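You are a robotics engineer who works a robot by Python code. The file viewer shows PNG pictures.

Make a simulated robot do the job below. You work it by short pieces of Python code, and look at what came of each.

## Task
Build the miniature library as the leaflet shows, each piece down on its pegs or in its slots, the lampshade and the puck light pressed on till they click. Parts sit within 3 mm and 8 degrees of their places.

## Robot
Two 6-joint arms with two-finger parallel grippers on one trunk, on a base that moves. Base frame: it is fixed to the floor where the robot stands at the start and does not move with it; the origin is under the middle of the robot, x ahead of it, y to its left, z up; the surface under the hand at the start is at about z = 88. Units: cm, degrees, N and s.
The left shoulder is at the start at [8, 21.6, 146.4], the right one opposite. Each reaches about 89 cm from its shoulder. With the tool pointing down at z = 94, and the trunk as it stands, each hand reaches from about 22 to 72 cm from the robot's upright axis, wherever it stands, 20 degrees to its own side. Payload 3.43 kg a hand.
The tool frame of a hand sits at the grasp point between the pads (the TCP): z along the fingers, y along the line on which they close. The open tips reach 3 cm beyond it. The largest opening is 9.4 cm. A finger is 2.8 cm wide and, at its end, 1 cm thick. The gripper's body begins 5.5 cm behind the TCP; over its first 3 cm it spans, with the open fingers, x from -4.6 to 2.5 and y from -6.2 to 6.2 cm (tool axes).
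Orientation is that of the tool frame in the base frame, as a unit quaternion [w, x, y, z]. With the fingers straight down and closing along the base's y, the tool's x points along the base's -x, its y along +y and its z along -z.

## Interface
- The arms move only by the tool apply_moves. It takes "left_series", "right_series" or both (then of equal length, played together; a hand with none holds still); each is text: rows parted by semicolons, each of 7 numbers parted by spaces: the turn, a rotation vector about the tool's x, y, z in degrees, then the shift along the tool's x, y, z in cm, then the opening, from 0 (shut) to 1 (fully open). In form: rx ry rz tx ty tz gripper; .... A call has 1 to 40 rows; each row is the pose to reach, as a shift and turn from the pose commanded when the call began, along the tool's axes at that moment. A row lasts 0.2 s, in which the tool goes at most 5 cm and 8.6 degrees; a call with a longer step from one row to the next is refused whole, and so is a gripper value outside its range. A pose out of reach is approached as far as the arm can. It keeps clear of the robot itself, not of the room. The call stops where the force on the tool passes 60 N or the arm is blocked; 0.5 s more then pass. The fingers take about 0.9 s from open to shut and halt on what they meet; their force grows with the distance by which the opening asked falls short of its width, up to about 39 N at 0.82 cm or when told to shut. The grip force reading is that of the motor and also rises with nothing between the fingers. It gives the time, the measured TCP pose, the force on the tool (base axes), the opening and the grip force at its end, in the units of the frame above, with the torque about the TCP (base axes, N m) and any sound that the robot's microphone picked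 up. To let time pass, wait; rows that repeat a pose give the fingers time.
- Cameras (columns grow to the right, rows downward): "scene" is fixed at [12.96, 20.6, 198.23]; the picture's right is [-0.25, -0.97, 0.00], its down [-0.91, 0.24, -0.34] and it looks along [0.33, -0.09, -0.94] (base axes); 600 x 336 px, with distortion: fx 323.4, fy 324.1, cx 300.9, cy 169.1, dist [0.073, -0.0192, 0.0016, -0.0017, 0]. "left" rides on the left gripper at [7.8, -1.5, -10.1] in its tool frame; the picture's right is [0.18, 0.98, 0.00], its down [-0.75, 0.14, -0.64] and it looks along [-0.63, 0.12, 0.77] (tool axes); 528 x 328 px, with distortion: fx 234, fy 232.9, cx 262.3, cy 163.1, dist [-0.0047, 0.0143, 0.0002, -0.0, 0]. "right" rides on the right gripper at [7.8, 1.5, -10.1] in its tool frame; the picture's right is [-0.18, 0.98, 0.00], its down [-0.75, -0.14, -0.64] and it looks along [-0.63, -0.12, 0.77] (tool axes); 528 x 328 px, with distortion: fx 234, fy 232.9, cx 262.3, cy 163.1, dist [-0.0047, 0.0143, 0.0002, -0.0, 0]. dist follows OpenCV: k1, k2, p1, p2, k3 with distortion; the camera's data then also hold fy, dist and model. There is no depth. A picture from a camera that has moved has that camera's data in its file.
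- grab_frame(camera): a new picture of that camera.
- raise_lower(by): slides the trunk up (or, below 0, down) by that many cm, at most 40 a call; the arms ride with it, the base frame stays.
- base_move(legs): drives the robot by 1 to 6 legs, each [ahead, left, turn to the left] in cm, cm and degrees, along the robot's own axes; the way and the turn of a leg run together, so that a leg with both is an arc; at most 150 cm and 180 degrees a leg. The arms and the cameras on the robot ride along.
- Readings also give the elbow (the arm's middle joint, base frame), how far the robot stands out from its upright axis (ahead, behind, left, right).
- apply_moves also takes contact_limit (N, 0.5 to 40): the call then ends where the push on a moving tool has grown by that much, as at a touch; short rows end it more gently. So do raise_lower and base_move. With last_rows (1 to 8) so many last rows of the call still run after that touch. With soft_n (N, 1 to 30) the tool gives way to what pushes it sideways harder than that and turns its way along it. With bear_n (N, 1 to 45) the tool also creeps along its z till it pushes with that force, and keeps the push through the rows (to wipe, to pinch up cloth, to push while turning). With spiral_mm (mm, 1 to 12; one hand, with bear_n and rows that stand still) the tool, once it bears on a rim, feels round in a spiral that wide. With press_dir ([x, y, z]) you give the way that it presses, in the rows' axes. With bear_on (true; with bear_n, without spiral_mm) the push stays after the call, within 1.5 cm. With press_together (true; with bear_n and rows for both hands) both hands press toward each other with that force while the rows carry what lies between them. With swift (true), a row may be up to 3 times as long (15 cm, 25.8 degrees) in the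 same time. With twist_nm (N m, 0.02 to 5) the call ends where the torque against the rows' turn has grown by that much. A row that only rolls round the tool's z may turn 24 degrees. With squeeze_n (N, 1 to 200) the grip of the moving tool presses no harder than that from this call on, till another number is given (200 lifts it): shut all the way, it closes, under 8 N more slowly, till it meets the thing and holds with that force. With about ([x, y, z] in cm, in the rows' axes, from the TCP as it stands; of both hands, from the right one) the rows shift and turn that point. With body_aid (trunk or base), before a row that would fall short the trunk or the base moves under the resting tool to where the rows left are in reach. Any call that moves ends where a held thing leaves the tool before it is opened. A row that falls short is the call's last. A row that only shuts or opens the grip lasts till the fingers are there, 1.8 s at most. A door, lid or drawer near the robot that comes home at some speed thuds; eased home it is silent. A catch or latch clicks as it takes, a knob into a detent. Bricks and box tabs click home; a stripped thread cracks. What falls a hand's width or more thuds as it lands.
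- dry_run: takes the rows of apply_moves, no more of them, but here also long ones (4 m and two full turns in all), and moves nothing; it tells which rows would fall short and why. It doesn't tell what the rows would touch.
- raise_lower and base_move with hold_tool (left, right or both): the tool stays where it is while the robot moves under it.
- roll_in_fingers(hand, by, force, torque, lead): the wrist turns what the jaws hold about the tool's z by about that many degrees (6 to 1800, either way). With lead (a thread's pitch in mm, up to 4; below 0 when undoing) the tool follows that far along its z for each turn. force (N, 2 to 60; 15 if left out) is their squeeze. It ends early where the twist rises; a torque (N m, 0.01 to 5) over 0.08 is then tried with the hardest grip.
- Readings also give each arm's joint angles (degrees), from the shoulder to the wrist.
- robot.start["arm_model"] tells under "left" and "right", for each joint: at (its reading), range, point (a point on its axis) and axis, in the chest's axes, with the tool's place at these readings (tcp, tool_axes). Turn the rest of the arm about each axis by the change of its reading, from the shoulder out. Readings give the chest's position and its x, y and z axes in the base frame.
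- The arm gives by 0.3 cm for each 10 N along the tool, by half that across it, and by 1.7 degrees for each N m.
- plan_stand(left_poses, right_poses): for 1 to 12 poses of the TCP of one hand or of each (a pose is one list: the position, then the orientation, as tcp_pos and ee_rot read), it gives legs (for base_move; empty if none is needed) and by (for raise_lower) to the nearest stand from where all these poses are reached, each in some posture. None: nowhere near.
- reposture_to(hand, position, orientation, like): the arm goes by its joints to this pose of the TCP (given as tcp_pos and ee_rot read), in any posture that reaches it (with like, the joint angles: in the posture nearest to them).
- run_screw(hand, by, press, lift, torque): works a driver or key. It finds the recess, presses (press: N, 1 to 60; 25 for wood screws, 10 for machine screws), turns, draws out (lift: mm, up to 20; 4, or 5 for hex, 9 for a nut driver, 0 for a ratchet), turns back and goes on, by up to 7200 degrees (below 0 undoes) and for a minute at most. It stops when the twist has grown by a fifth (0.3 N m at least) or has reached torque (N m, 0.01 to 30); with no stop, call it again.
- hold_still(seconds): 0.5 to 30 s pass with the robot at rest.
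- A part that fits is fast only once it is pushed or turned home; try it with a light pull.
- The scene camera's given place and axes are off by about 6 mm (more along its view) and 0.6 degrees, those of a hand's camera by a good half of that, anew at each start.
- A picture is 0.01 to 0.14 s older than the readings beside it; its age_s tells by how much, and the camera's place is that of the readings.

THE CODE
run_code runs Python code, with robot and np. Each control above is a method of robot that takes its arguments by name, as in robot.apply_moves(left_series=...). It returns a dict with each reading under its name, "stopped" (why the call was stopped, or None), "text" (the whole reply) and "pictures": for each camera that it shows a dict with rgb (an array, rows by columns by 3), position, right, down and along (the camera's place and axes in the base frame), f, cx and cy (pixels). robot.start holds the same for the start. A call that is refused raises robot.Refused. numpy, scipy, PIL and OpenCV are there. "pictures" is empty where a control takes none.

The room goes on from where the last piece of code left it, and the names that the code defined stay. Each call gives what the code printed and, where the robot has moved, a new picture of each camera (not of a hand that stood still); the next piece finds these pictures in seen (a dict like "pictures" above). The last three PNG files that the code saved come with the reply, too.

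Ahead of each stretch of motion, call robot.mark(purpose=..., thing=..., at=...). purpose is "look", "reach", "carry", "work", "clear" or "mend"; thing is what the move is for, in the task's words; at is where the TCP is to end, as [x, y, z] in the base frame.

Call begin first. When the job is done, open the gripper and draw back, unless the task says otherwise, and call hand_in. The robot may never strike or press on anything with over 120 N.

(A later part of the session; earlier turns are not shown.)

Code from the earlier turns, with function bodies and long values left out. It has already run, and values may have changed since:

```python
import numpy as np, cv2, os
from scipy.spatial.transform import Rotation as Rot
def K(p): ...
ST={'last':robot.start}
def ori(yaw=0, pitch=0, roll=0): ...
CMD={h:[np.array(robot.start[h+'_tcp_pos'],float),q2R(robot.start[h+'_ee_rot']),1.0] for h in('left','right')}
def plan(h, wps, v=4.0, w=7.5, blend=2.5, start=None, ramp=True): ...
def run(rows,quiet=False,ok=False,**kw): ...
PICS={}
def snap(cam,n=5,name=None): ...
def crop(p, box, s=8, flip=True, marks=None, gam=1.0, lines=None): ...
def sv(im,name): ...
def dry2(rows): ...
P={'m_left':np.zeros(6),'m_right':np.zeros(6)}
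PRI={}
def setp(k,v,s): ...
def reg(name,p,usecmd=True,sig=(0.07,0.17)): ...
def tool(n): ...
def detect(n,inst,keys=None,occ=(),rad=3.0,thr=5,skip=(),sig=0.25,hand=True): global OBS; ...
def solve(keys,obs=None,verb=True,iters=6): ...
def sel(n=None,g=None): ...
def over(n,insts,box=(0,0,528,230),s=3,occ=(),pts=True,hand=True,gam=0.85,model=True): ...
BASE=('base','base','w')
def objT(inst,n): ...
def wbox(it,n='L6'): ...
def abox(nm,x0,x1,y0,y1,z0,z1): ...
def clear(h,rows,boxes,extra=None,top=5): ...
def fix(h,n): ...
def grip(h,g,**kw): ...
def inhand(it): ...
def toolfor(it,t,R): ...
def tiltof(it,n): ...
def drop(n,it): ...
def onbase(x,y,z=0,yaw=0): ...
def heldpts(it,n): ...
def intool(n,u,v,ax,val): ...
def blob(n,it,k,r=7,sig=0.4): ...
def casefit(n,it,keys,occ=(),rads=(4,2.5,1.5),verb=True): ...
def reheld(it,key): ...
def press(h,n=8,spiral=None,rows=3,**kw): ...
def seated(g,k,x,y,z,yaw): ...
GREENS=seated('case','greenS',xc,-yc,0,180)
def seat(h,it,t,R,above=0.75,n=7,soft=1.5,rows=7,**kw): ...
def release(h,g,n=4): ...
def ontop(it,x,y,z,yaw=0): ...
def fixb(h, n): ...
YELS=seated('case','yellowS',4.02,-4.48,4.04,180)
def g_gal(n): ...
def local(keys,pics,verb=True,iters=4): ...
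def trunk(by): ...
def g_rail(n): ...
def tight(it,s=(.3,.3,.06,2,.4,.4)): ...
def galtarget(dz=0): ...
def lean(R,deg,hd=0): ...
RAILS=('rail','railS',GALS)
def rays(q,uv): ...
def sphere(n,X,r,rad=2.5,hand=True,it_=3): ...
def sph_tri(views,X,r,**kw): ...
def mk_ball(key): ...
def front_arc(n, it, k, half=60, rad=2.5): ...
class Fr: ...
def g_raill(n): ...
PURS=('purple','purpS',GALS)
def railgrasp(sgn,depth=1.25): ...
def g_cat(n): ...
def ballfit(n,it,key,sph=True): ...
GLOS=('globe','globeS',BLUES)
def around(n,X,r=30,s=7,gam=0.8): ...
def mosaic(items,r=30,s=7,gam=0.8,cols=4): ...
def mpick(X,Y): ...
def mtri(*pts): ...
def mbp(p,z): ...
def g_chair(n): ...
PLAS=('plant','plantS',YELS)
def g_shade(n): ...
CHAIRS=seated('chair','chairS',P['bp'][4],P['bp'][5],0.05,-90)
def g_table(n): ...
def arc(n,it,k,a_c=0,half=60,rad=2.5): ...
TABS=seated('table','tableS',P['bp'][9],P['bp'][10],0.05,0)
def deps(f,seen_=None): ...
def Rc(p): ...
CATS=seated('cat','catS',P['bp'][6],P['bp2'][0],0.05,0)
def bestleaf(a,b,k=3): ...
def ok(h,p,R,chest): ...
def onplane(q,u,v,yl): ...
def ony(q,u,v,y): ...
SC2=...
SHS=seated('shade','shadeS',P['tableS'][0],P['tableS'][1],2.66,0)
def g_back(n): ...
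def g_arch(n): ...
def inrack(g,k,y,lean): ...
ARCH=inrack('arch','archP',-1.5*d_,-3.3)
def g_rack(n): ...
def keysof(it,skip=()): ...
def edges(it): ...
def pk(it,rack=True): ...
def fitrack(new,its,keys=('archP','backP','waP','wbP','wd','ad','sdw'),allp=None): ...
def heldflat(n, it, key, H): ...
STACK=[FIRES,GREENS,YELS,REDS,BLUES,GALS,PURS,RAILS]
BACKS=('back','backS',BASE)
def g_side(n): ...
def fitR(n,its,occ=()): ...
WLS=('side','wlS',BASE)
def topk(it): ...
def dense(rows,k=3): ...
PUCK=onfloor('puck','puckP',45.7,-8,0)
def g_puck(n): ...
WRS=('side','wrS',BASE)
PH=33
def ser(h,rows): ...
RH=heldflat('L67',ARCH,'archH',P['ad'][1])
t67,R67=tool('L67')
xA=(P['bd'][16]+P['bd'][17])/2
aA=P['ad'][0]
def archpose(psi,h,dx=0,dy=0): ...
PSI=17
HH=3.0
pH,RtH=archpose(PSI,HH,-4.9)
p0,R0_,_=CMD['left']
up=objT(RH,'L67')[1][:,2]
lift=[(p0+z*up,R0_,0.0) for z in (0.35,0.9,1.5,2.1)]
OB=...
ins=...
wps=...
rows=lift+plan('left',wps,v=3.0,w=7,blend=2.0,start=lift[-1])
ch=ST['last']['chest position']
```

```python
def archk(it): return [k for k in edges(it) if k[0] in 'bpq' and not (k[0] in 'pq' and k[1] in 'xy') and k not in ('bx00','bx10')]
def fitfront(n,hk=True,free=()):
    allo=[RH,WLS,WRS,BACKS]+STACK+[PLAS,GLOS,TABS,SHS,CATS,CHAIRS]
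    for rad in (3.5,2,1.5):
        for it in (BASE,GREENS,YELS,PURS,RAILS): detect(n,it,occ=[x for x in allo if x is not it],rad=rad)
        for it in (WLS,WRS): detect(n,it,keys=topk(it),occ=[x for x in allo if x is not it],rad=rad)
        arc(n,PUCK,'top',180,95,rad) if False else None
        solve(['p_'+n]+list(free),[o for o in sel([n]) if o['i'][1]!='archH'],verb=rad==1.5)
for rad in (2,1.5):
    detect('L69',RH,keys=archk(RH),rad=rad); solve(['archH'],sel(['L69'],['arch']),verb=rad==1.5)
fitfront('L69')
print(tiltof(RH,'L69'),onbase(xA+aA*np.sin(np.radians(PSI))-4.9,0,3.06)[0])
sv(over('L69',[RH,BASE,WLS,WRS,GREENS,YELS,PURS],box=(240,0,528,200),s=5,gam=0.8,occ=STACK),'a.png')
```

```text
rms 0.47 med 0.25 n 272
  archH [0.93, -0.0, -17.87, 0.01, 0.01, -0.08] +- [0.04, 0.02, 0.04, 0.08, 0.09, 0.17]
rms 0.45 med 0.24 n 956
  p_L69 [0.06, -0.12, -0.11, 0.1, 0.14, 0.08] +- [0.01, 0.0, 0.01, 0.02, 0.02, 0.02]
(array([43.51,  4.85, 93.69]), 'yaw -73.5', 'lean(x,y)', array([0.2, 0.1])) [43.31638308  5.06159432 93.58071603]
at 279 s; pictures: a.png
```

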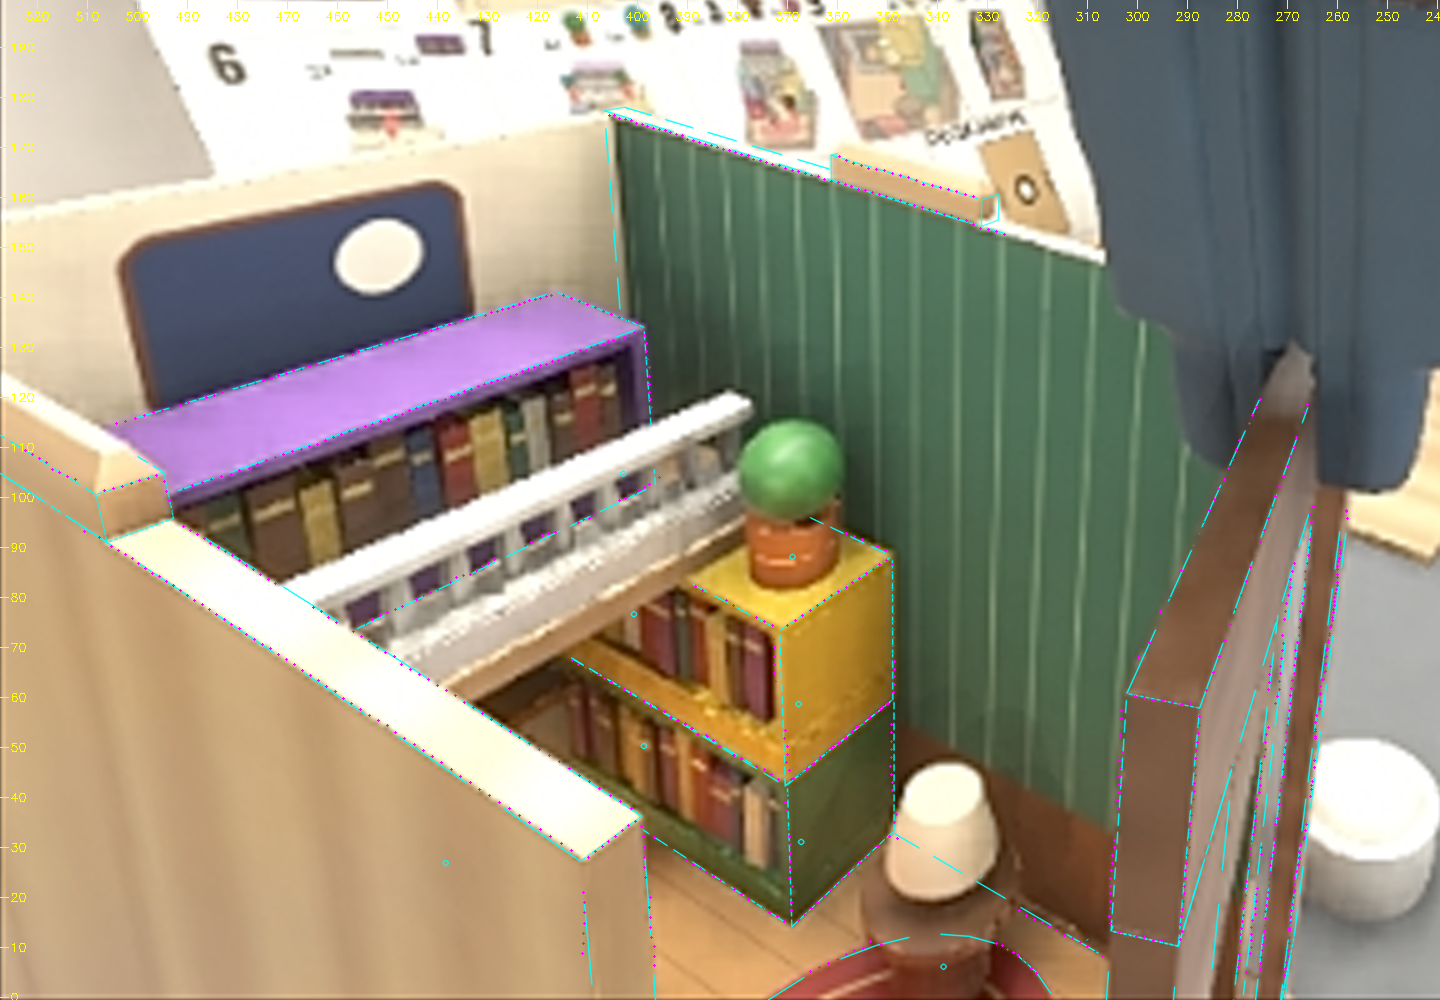

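```python
fix('left','L69')
DY=0.03
ins=[(*archpose(PSI,HH,dx,DY),0.0) for dx in (-4.7,-4.4,-3.9,-3.3,-2.7,-2.1,-1.5,-1.0,-0.5,-0.15)]+[(*archpose(ps,HH,-0.05*ps/PSI,DY),0.0) for ps in (15.5,13,10,7,4.5,2.5,1,0,0)]
assert dry2({'left':ins})
r=run({'left':ins},contact_limit=3,ok=True)
reg('L70',snap('left'),False)
w0=(P['wlS'].copy(),P['wrS'].copy())
def fitfront(n):
    allo=[RH,WLS,WRS,BACKS]+STACK+[PLAS,GLOS,TABS,SHS,CATS,CHAIRS]
    for rad in (3.5,2,1.5):
        for it in (BASE,GREENS,YELS,PURS,RAILS): detect(n,it,occ=[x for x in allo if x is not it],rad=rad)
        arc(n,PUCK,'top',180,95,rad)
        solve(['p_'+n],sel([n],['base','green','yellow','case','purple','rail','puck']) if False else [o for o in sel([n]) if o['i'][0] not in('arch','side')],verb=rad==1.5)
fitfront('L70')
print(tiltof(RH,'L70'),onbase(xA,DY,3.06)[0])
sv(over('L70',[RH,BASE,WLS,WRS,GREENS,YELS,PURS,PUCK],box=(190,0,480,200),s=5,gam=0.8,occ=STACK),'a.png')
```

```text
fix [ 0.27 -0.22  0.01] [-0.05  0.21  0.11]
left tcp [ 46.22   6.1  111.38] z [-0.001 -0.539 -0.843] yaw -90.4 F [-0.2, 0.4, -1.2] T [0.01, -0.02, 0.0] w 0.38 gf 38.6 J [-6.8, 9.3, 0.0, 112.3, 35.4, -112.9, -67.2]
t 283.8 chest [0.11, -0.02, 150.41] stopped: None ["left joints allow a turn about the tool's z of: [100.0, -240.0]"]
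rms 0.57 med 0.39 n 635
  p_L70 [0.0, 0.02, 0.0, -0.13, -0.14, -0.02] +- [0.03, 0.04, 0.02, 0.09, 0.07, 0.1]
(array([46.4 ,  5.16, 93.48]), 'yaw -90.4', 'lean(x,y)', array([-0.3,  0.1])) [46.43514494  5.05579296 93.58071603]
at 284 s; pictures: scene, left, a.png
```

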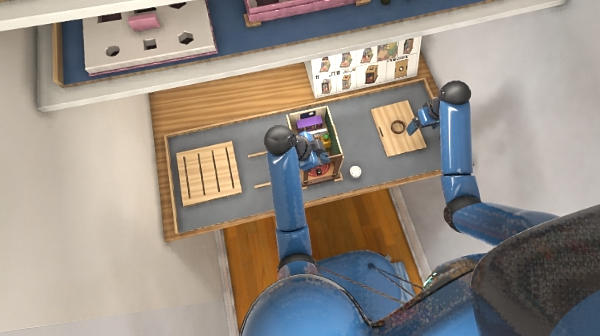

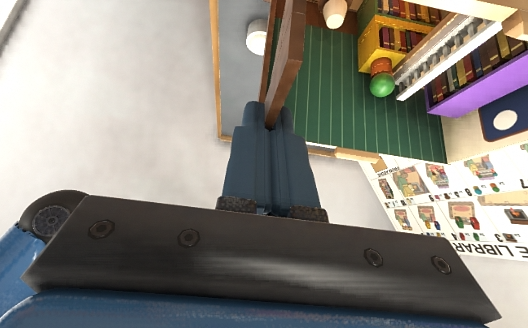

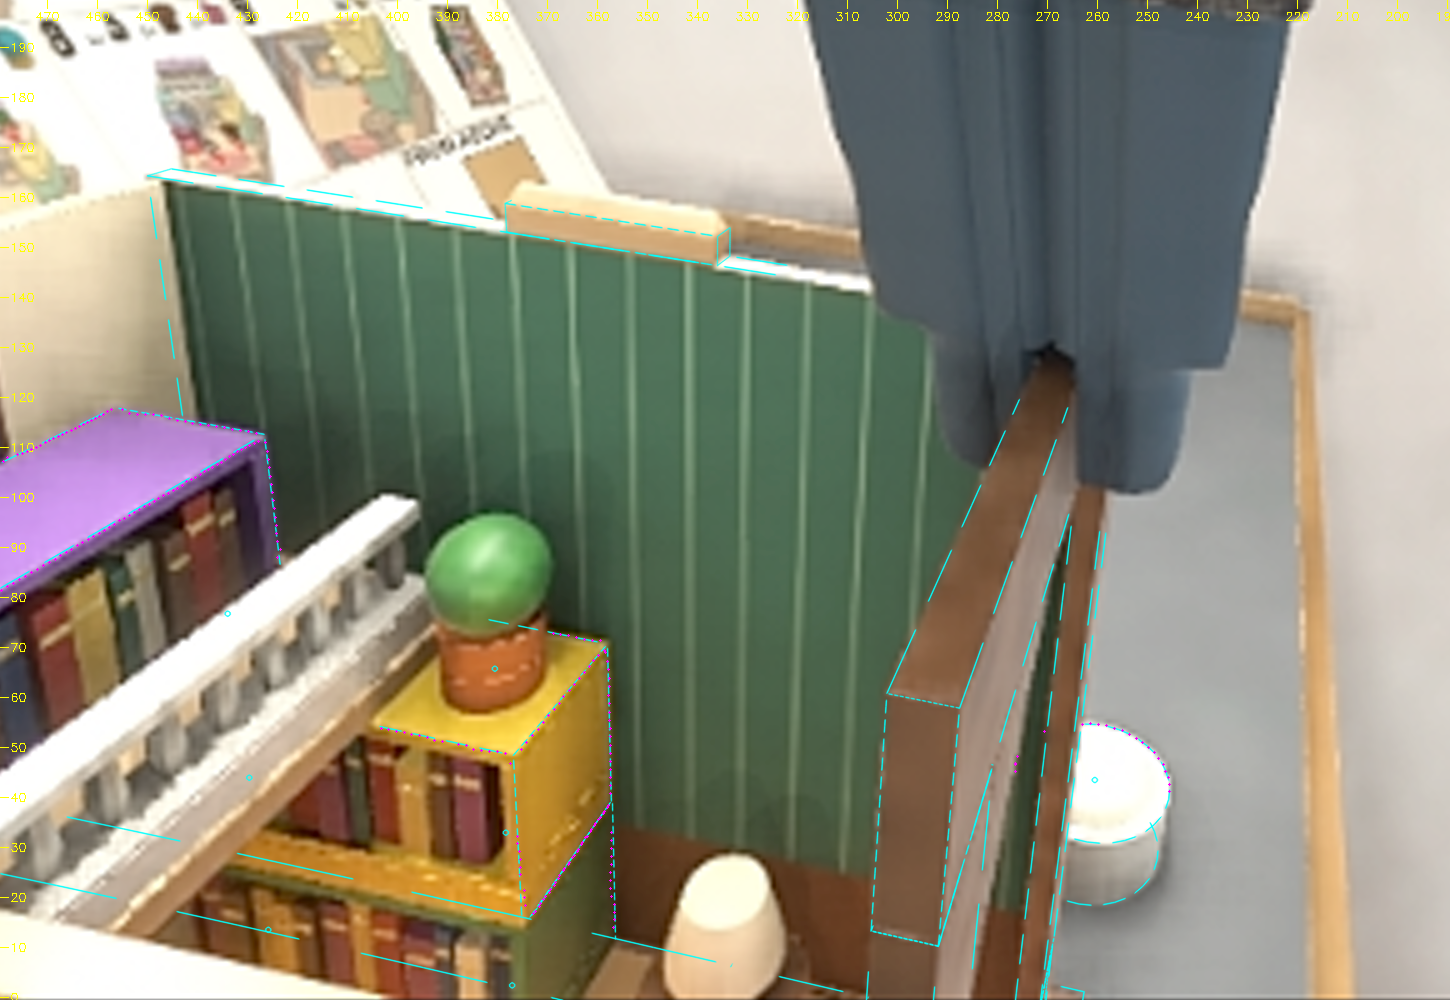

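```python
fix('left','L70')
tA,RA=onbase(xA,0.0,0.06,-90)
robot.mark(purpose='carry',thing='front arch',at=[float(x) for x in toolfor(RH,tA,RA)[0]])
pA,RtA=toolfor(RH,tA,RA)
r=run({'left':[(pA+[0,0,z],RtA,0.0) for z in (2.85,2.5,2.1,1.75,1.55)]},contact_limit=3,ok=True)
reg('L71',snap('left'),False)
fitfront('L71')
print(tiltof(RH,'L71'),tA)
sv(over('L71',[RH,BASE,WLS,WRS,GREENS,YELS,PURS,PUCK],box=(190,0,528,200),s=4.4,gam=0.8,occ=STACK),'a.png')
```

```text
fix [-0.13  0.14 -0.1 ] [-0.11 -0.32  0.22]
left tcp [ 46.57   6.   109.92] z [-0.007 -0.539 -0.842] yaw -91.0 F [0.5, 0.4, -0.8] T [0.02, -0.02, -0.01] w 0.38 gf 38.8 J [-7.0, 8.8, 0.0, 110.1, 34.9, -110.9, -69.1]
t 285.2 chest [0.11, -0.02, 150.41] stopped: None ["left joints allow a turn about the tool's z of: [100.0, -240.0]"]
rms 0.49 med 0.24 n 543
  p_L71 [0.0, -0.0, -0.04, -0.05, 0.02, -0.27] +- [0.02, 0.03, 0.02, 0.09, 0.06, 0.09]
(array([46.61,  5.08, 92.04]), 'yaw -91.2', 'lean(x,y)', array([-0.2,  0.1])) [46.43480056  5.02579494 90.58071603]
at 285 s; pictures: scene, left, a.png
```

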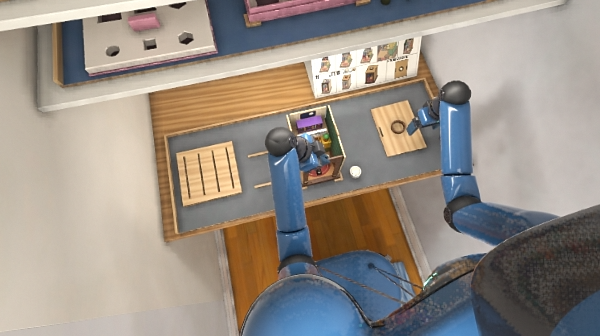

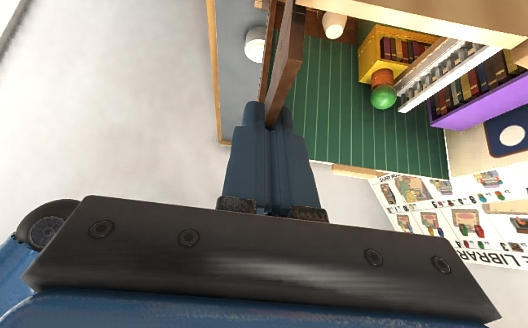

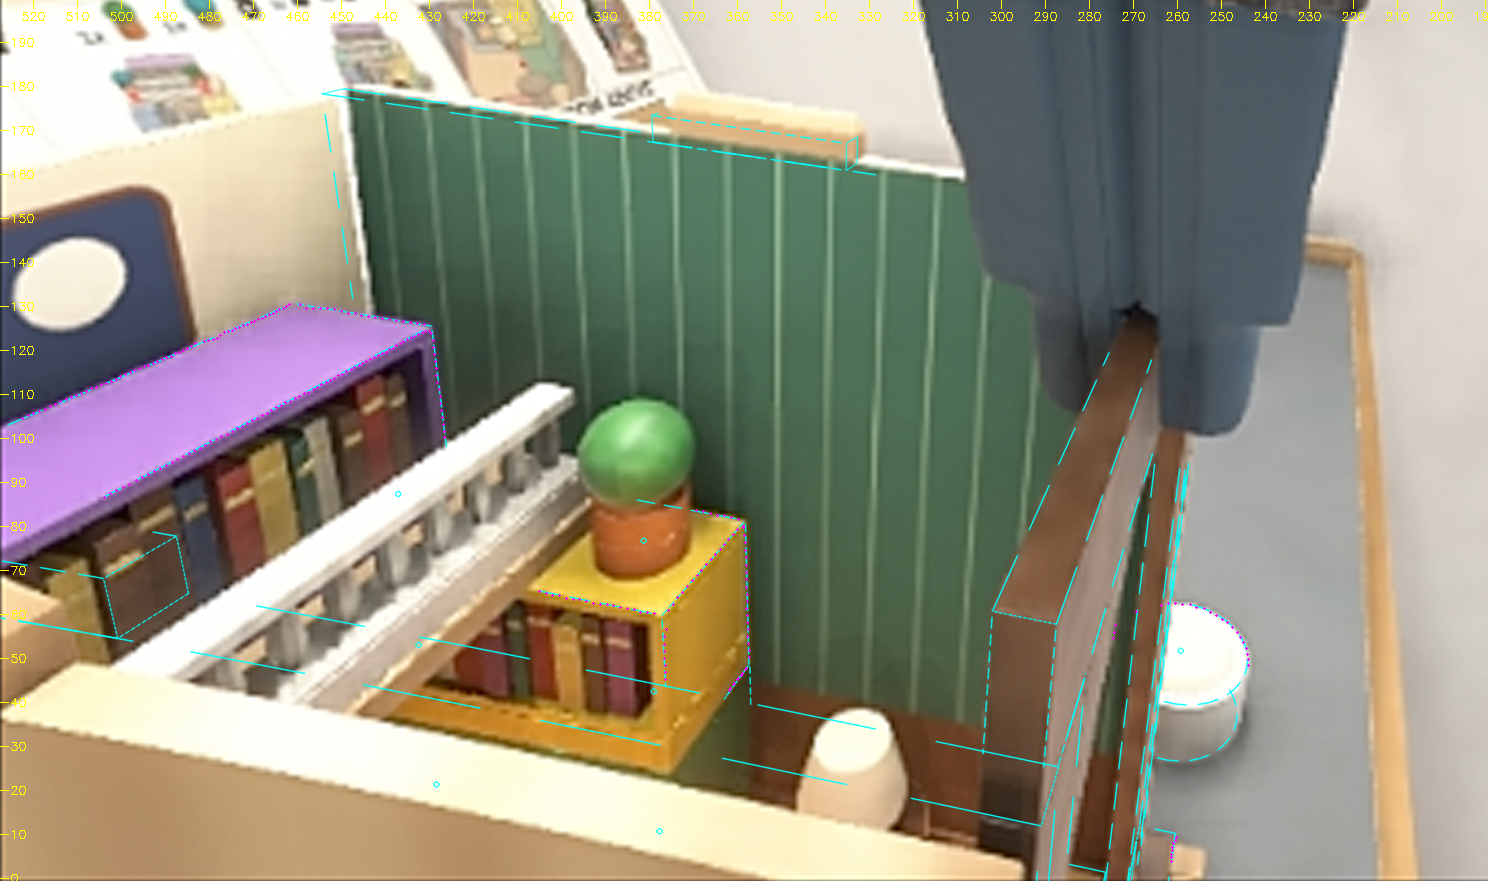

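```python
fix('left','L71')
tA,RA=onbase(xA+0.02,0.0,0.06,-90)
r=seat('left',RH,tA,RA,above=1.4,n=3.5,soft=1.2,rows=16)
reg('L72',snap('left'),False)
fitfront('L72')
print(tiltof(RH,'L72'),tA)
sv(over('L72',[RH,BASE,WLS,WRS,GREENS,YELS,PURS,PUCK],box=(190,0,528,200),s=4.4,gam=0.8,occ=STACK),'a.png')
```

```text
fix [ 0.11  0.07 -0.09] [-0.06 -0.22 -0.59]
left tcp [ 46.44   5.94 108.57] z [-0.    -0.533 -0.846] yaw -90.5 F [-0.2, 0.8, 2.7] T [-0.09, -0.04, -0.05] w 0.38 gf 38.5 J [-7.2, 7.8, 0.0, 108.8, 34.1, -108.8, -70.2]
t 289.0 chest [0.06, 0.0, 150.42] stopped: None ["left joints allow a turn about the tool's z of: [100.0, -240.0]"]
height over seat 0.12 xy [-0.03  0.01]
rms 0.59 med 0.41 n 537
  p_L72 [-0.05, -0.09, -0.03, -0.14, -0.04, 0.21] +- [0.02, 0.03, 0.02, 0.09, 0.06, 0.09]
(array([46.43,  5.  , 90.69]), 'yaw -90.4', 'lean(x,y)', array([-0.3, -0.2])) [46.45479924  5.02556535 90.58071603]
at 289 s; pictures: scene, left, a.png
```

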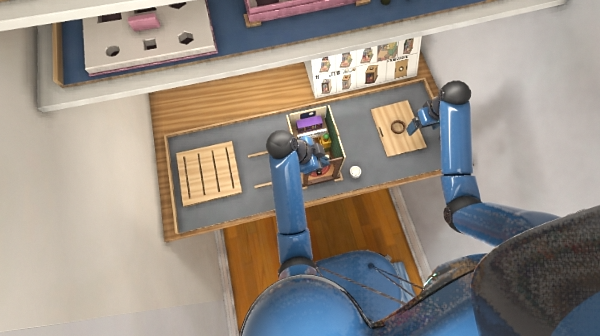

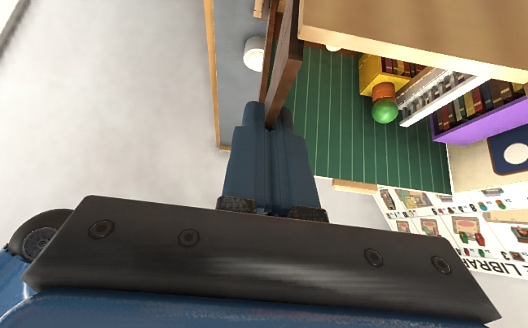

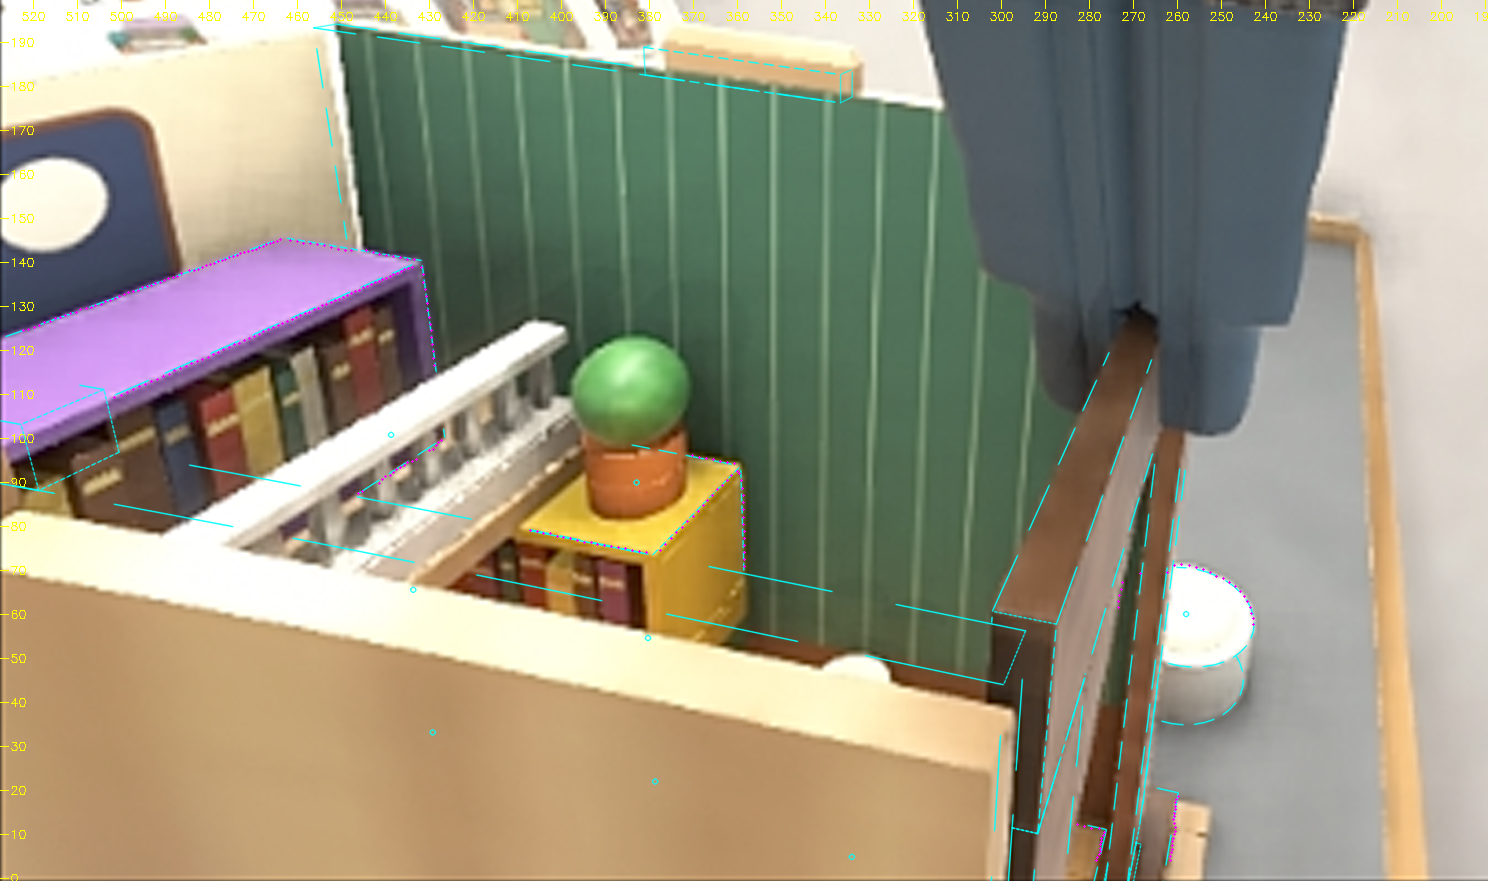

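```python
robot.mark(purpose='work',thing='front arch',at=[float(x) for x in toolfor(RH,tA,RA)[0]])
r=press('left',6.5,rows=4,soft_n=1.2,press_dir=[float(x) for x in CMD['left'][1].inv().apply([0,0,-1.])])
reg('L73',snap('left'),False)
fitfront('L73')
print(tiltof(RH,'L73'),tA)
WL2=('side','wl2',BASE); WR2=('side','wr2',BASE)
setp('wl2',[*P['wlS'][:4],-2.5,0],[.05,.04,.05,.25,2,.05]); setp('wr2',[*P['wrS'][:4],2,0],[.05,.04,.05,.25,2,.05])
for rad in (5,2.5,1.5):
    for it in (WL2,WR2): detect('L73',it,keys=topk(it),occ=[x for x in [RH,WL2,WR2,BACKS]+STACK if x is not it],rad=rad)
    solve(['wl2','wr2'],sel(['L73'],['side']),verb=rad==1.5)
print(tiltof(WL2,None),tiltof(WR2,None))
sv(over('L73',[RH,WL2,WR2,PURS,PUCK],box=(190,0,528,210),s=4.4,gam=0.8,occ=STACK),'a.png')
sv(crop(snap('scene'),(270,95,370,200),10,False),'b.png')
```

```text
left tcp [ 46.47   5.98 108.55] z [-0.004 -0.537 -0.843] yaw -90.8 F [-1.0, 2.1, 6.0] T [-0.18, 0.0, -0.03] w 0.38 gf 39.3 J [-7.1, 7.9, 0.0, 108.6, 34.3, -108.8, -70.3]
t 290.0 chest [0.09, -0.01, 150.52] stopped: None ["left joints allow a turn about the tool's z of: [100.0, -240.0]"]
rms 0.58 med 0.37 n 497
  p_L73 [-0.02, -0.02, 0.01, -0.03, -0.0, 0.2] +- [0.02, 0.03, 0.02, 0.09, 0.06, 0.1]
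(array([46.46,  5.01, 90.67]), 'yaw -90.5', 'lean(x,y)', array([-0.2, -0. ])) [46.45479924  5.02556535 90.58071603]
rms 0.40 med 0.20 n 354
  wl2 [-0.36, 6.36, -0.17, 0.08, -2.04, 0.03] +- [0.02, 0.04, 0.04, 0.09, 0.17, 0.05]
  wr2 [-0.24, -6.34, -0.21, 180.27, 2.56, 0.04] +- [0.01, 0.04, 0.01, 0.14, 0.15, 0.04]
(array([55.67, 11.28, 90.35]), 'yaw -0.6', 'lean(x,y)', array([0., 2.])) (array([55.65, -1.42, 90.31]), 'yaw 179.6', 'lean(x,y)', array([ 0. , -2.6]))
at 290 s; pictures: scene, a.png, b.png
```

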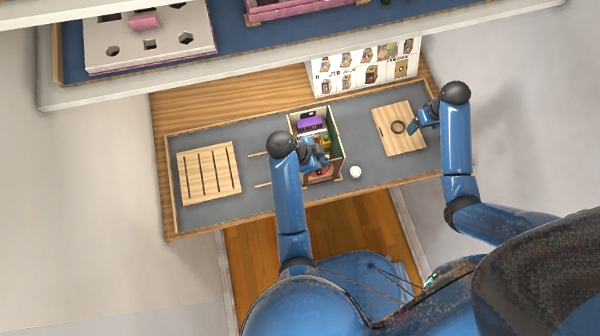

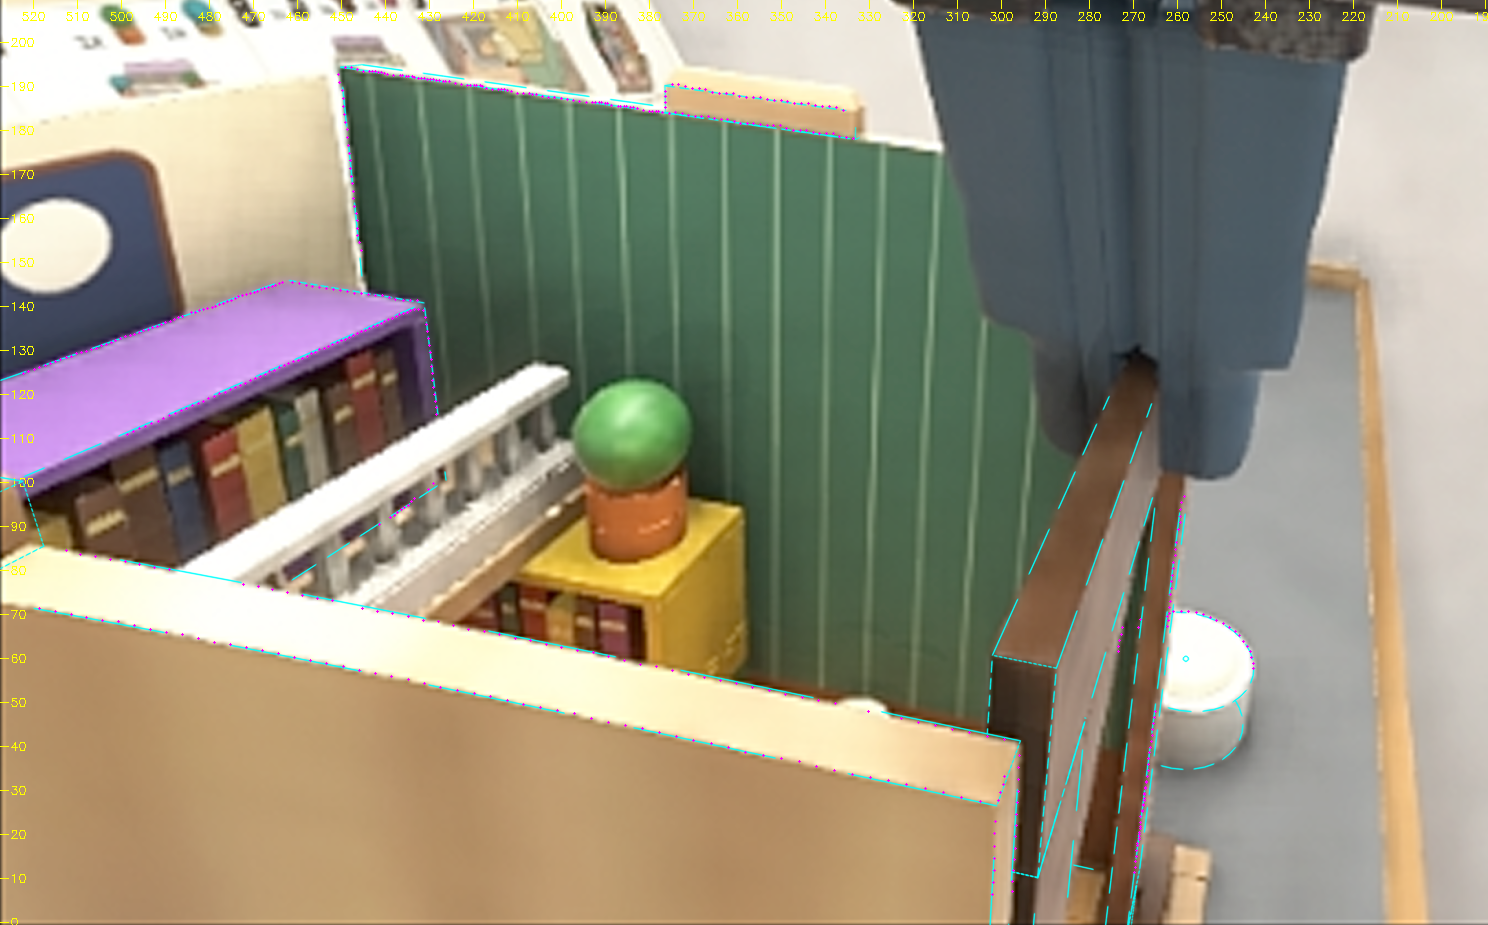

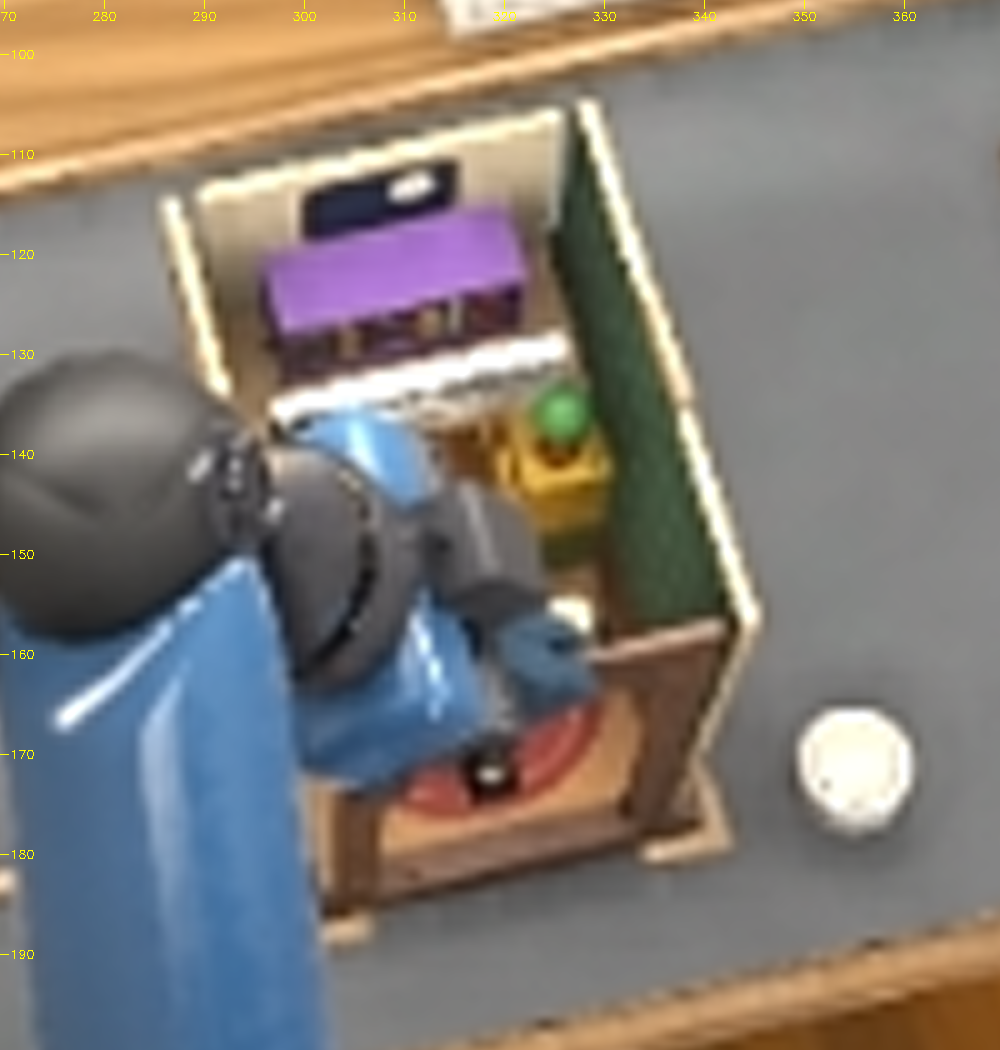

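```python
fixb('left','L73')
robot.mark(purpose='clear',thing='front arch',at=[46.5,7,111.5])
r=grip('left',0.18)
reg('L74',snap('left'),False)
ARS=('arch','archS',BASE); setp('archS',[xA,0,0.12,-90,0,0],[.05,.08,.08,.4,.1,1.5])
def fitfront(n,extra=()):
    allo=list(extra)+[WL2,WR2,BACKS]+STACK+[PLAS,GLOS,TABS,SHS,CATS,CHAIRS]
    for rad in (3.5,2,1.5):
        for it in (BASE,GREENS,YELS,PURS,RAILS): detect(n,it,occ=[x for x in allo if x is not it],rad=rad)
        arc(n,PUCK,'top',180,95,rad)
        solve(['p_'+n],[o for o in sel([n]) if o['i'][0] not in('arch','side','back')],verb=rad==1.5)
fitfront('L74',[ARS])
for rad in (4,2,1.5):
    detect('L74',ARS,keys=archk(ARS),occ=[WL2],rad=rad); solve(['archS'],sel(['L74'],['arch']),verb=rad==1.5)
print(tiltof(ARS,None))
sv(over('L74',[ARS,WL2,WR2,PURS,PUCK],box=(190,0,528,210),s=4.4,gam=0.8,occ=STACK),'a.png')
```

```text
fix [-0.04 -0.07 -0.01] [-0.06  0.08  0.24]
left tcp [ 46.36   6.03 108.57] z [-0.005 -0.536 -0.844] yaw -90.6 F [0.7, 0.0, 0.6] T [-0.01, 0.01, -0.04] w 1.7 gf 0.0 J [-7.0, 7.9, 0.0, 108.5, 34.3, -108.9, -70.3]
t 291.2 chest [0.21, -0.07, 150.37] stopped: None ["left joints allow a turn about the tool's z of: [100.0, -240.0]"]
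rms 0.63 med 0.43 n 641
  p_L74 [0.08, -0.07, -0.05, -0.12, -0.06, 0.16] +- [0.02, 0.03, 0.02, 0.09, 0.06, 0.09]
rms 0.73 med 0.36 n 208
  archS [-9.58, -0.04, 0.13, -89.99, -0.03, 0.4] +- [0.02, 0.05, 0.05, 0.09, 0.09, 0.12]
(array([46.38,  4.99, 90.65]), 'yaw -90.6', 'lean(x,y)', array([0.4, 0. ]))
at 291 s; pictures: scene, left, a.png
```

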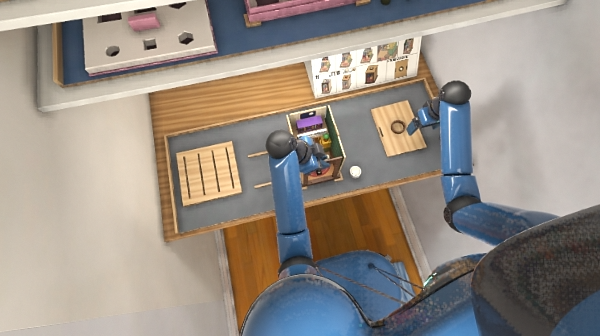

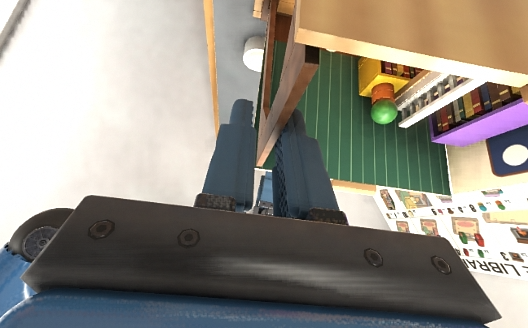

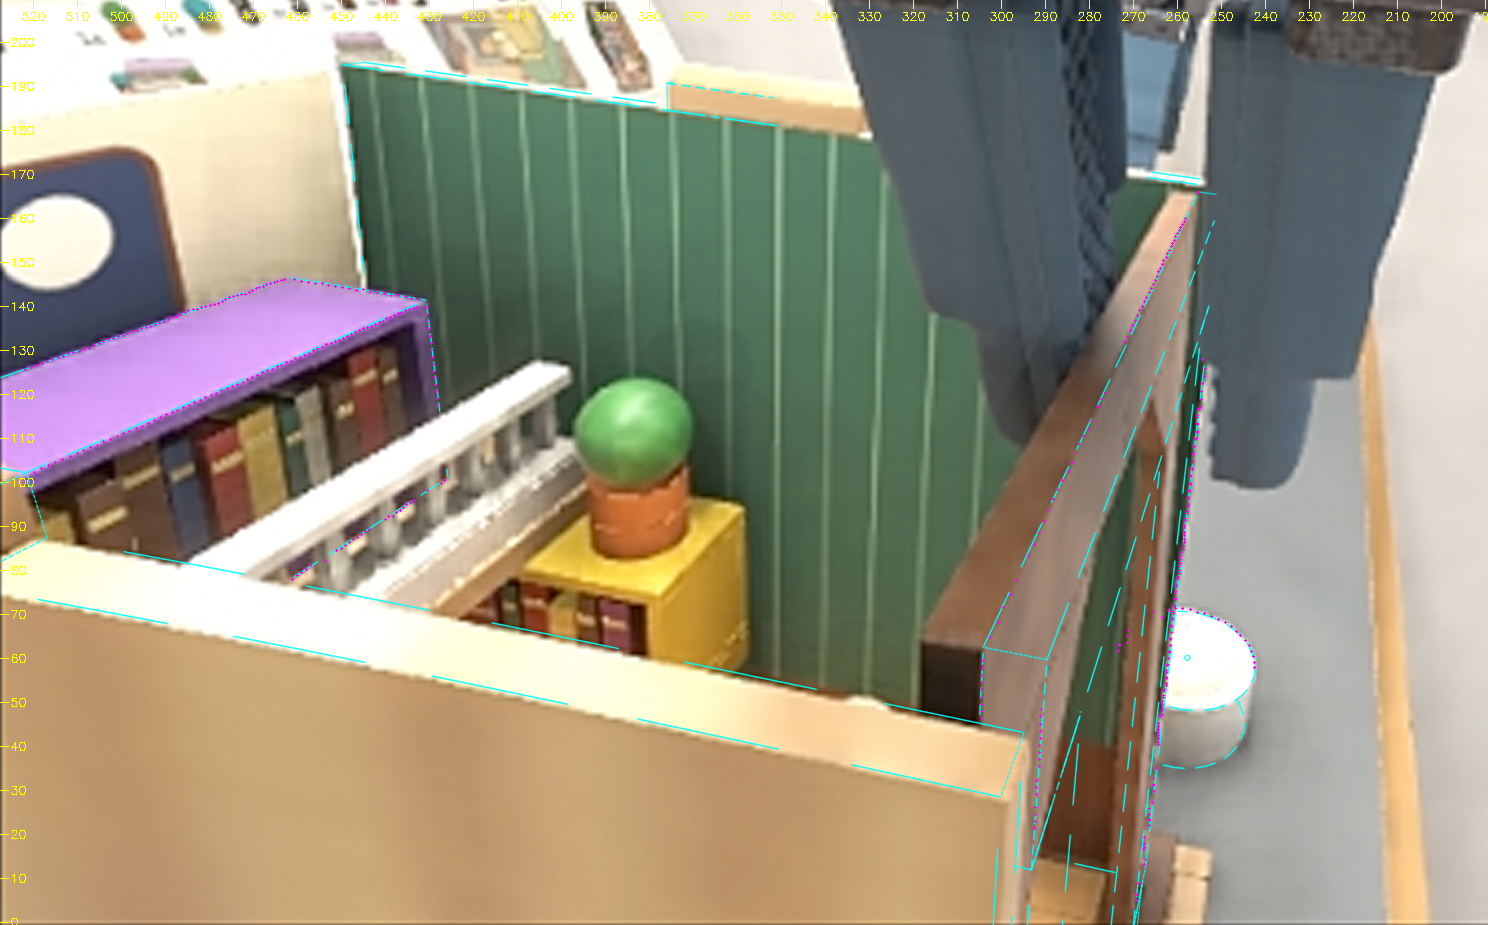

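```python
robot.mark(purpose='mend',thing='front arch',at=[float(x) for x in CMD['left'][0]])
p0,R0_,_=CMD['left']
r=run({'left':[(p0,R0_,g) for g in (0.145,0.11,0.075,0.075,0.075)]})
reg('L75',snap('left'),False)
sv(np.hstack([crop(PICS[n],(240,0,340,180),4.5,True) for n in ('L73','L74','L75')]),'a.png')
```

```text
left tcp [ 46.33   6.05 108.57] z [-0.005 -0.539 -0.843] yaw -90.6 F [0.2, 0.1, -0.3] T [-0.01, 0.01, 0.03] w 0.73 gf 0.1 J [-7.0, 7.9, 0.0, 108.6, 34.3, -108.9, -70.3]
t 293.1 chest [0.2, -0.06, 150.37] stopped: None ["left joints allow a turn about the tool's z of: [100.0, -240.0]"]
at 293 s; pictures: scene, left, a.png
```

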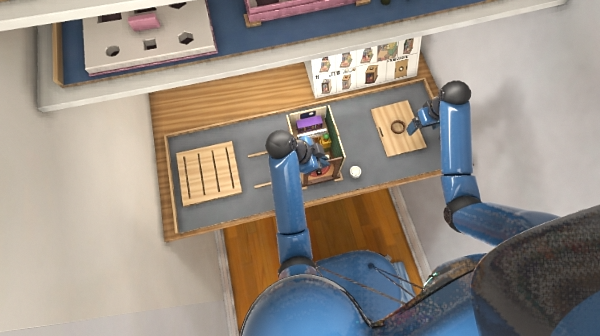

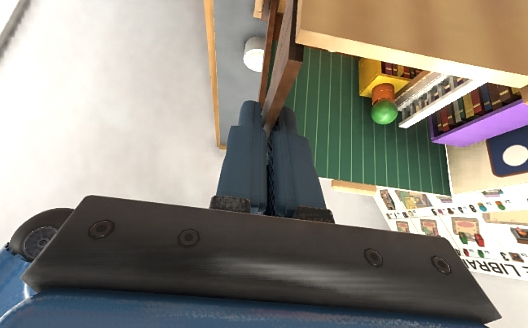

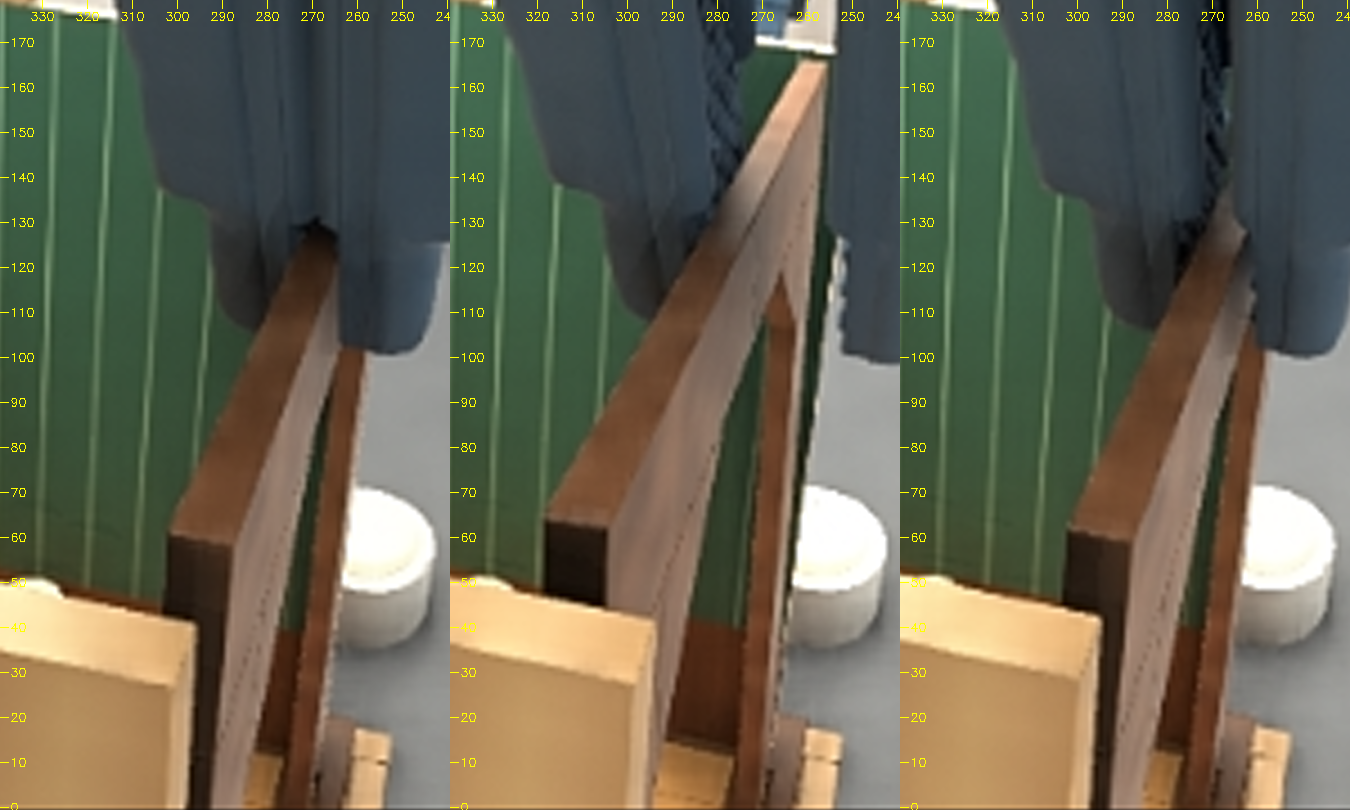

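```python
r=grip('left',0.18)
reg('L76',snap('left'),False)
fitfront('L76',[ARS])
drop('L74',ARS); P['archS'][:]=PRI['archS'][0]
for rad in (4,2,1.5):
    detect('L76',ARS,keys=archk(ARS),occ=[WL2],rad=rad); solve(['archS'],sel(['L76'],['arch']),verb=rad==1.5)
print(tiltof(ARS,None))
for rad in (3,1.5):
    for it in (WL2,WR2): detect('L76',it,keys=topk(it),occ=[x for x in [ARS,WL2,WR2,BACKS]+STACK if x is not it],rad=rad)
    solve(['wl2','wr2'],sel(['L76'],['side']),verb=rad==1.5)
sv(over('L76',[ARS,WL2,WR2,PURS,PUCK],box=(190,0,528,210),s=4.4,gam=0.8,occ=STACK),'a.png')
```

```text
left tcp [ 46.35   5.98 108.58] z [-0.005 -0.536 -0.844] yaw -90.6 F [0.3, -0.7, -0.2] T [-0.03, 0.0, -0.02] w 1.65 gf 0.0 J [-7.1, 7.9, 0.0, 108.5, 34.3, -108.9, -70.2]
t 293.8 chest [0.2, -0.06, 150.37] stopped: None ["left joints allow a turn about the tool's z of: [100.0, -240.0]"]
rms 0.62 med 0.42 n 641
  p_L76 [0.08, -0.07, -0.05, -0.12, -0.04, 0.14] +- [0.02, 0.03, 0.02, 0.09, 0.06, 0.09]
rms 0.44 med 0.26 n 319
  archS [-9.51, 0.04, 0.13, -89.73, -0.01, -0.02] +- [0.01, 0.05, 0.04, 0.06, 0.09, 0.07]
(array([46.45,  5.07, 90.65]), 'yaw -90.4', 'lean(x,y)', array([-0.,  0.]))
rms 0.47 med 0.25 n 361
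  wl2 [-0.41, 6.38, -0.13, 0.08, -2.24, -0.02] +- [0.01, 0.04, 0.01, 0.09, 0.13, 0.05]
  wr2 [-0.26, -6.34, -0.19, 180.29, 2.43, 0.02] +- [0.01, 0.04, 0.01, 0.13, 0.16, 0.04]
at 294 s; pictures: scene, left, a.png
```

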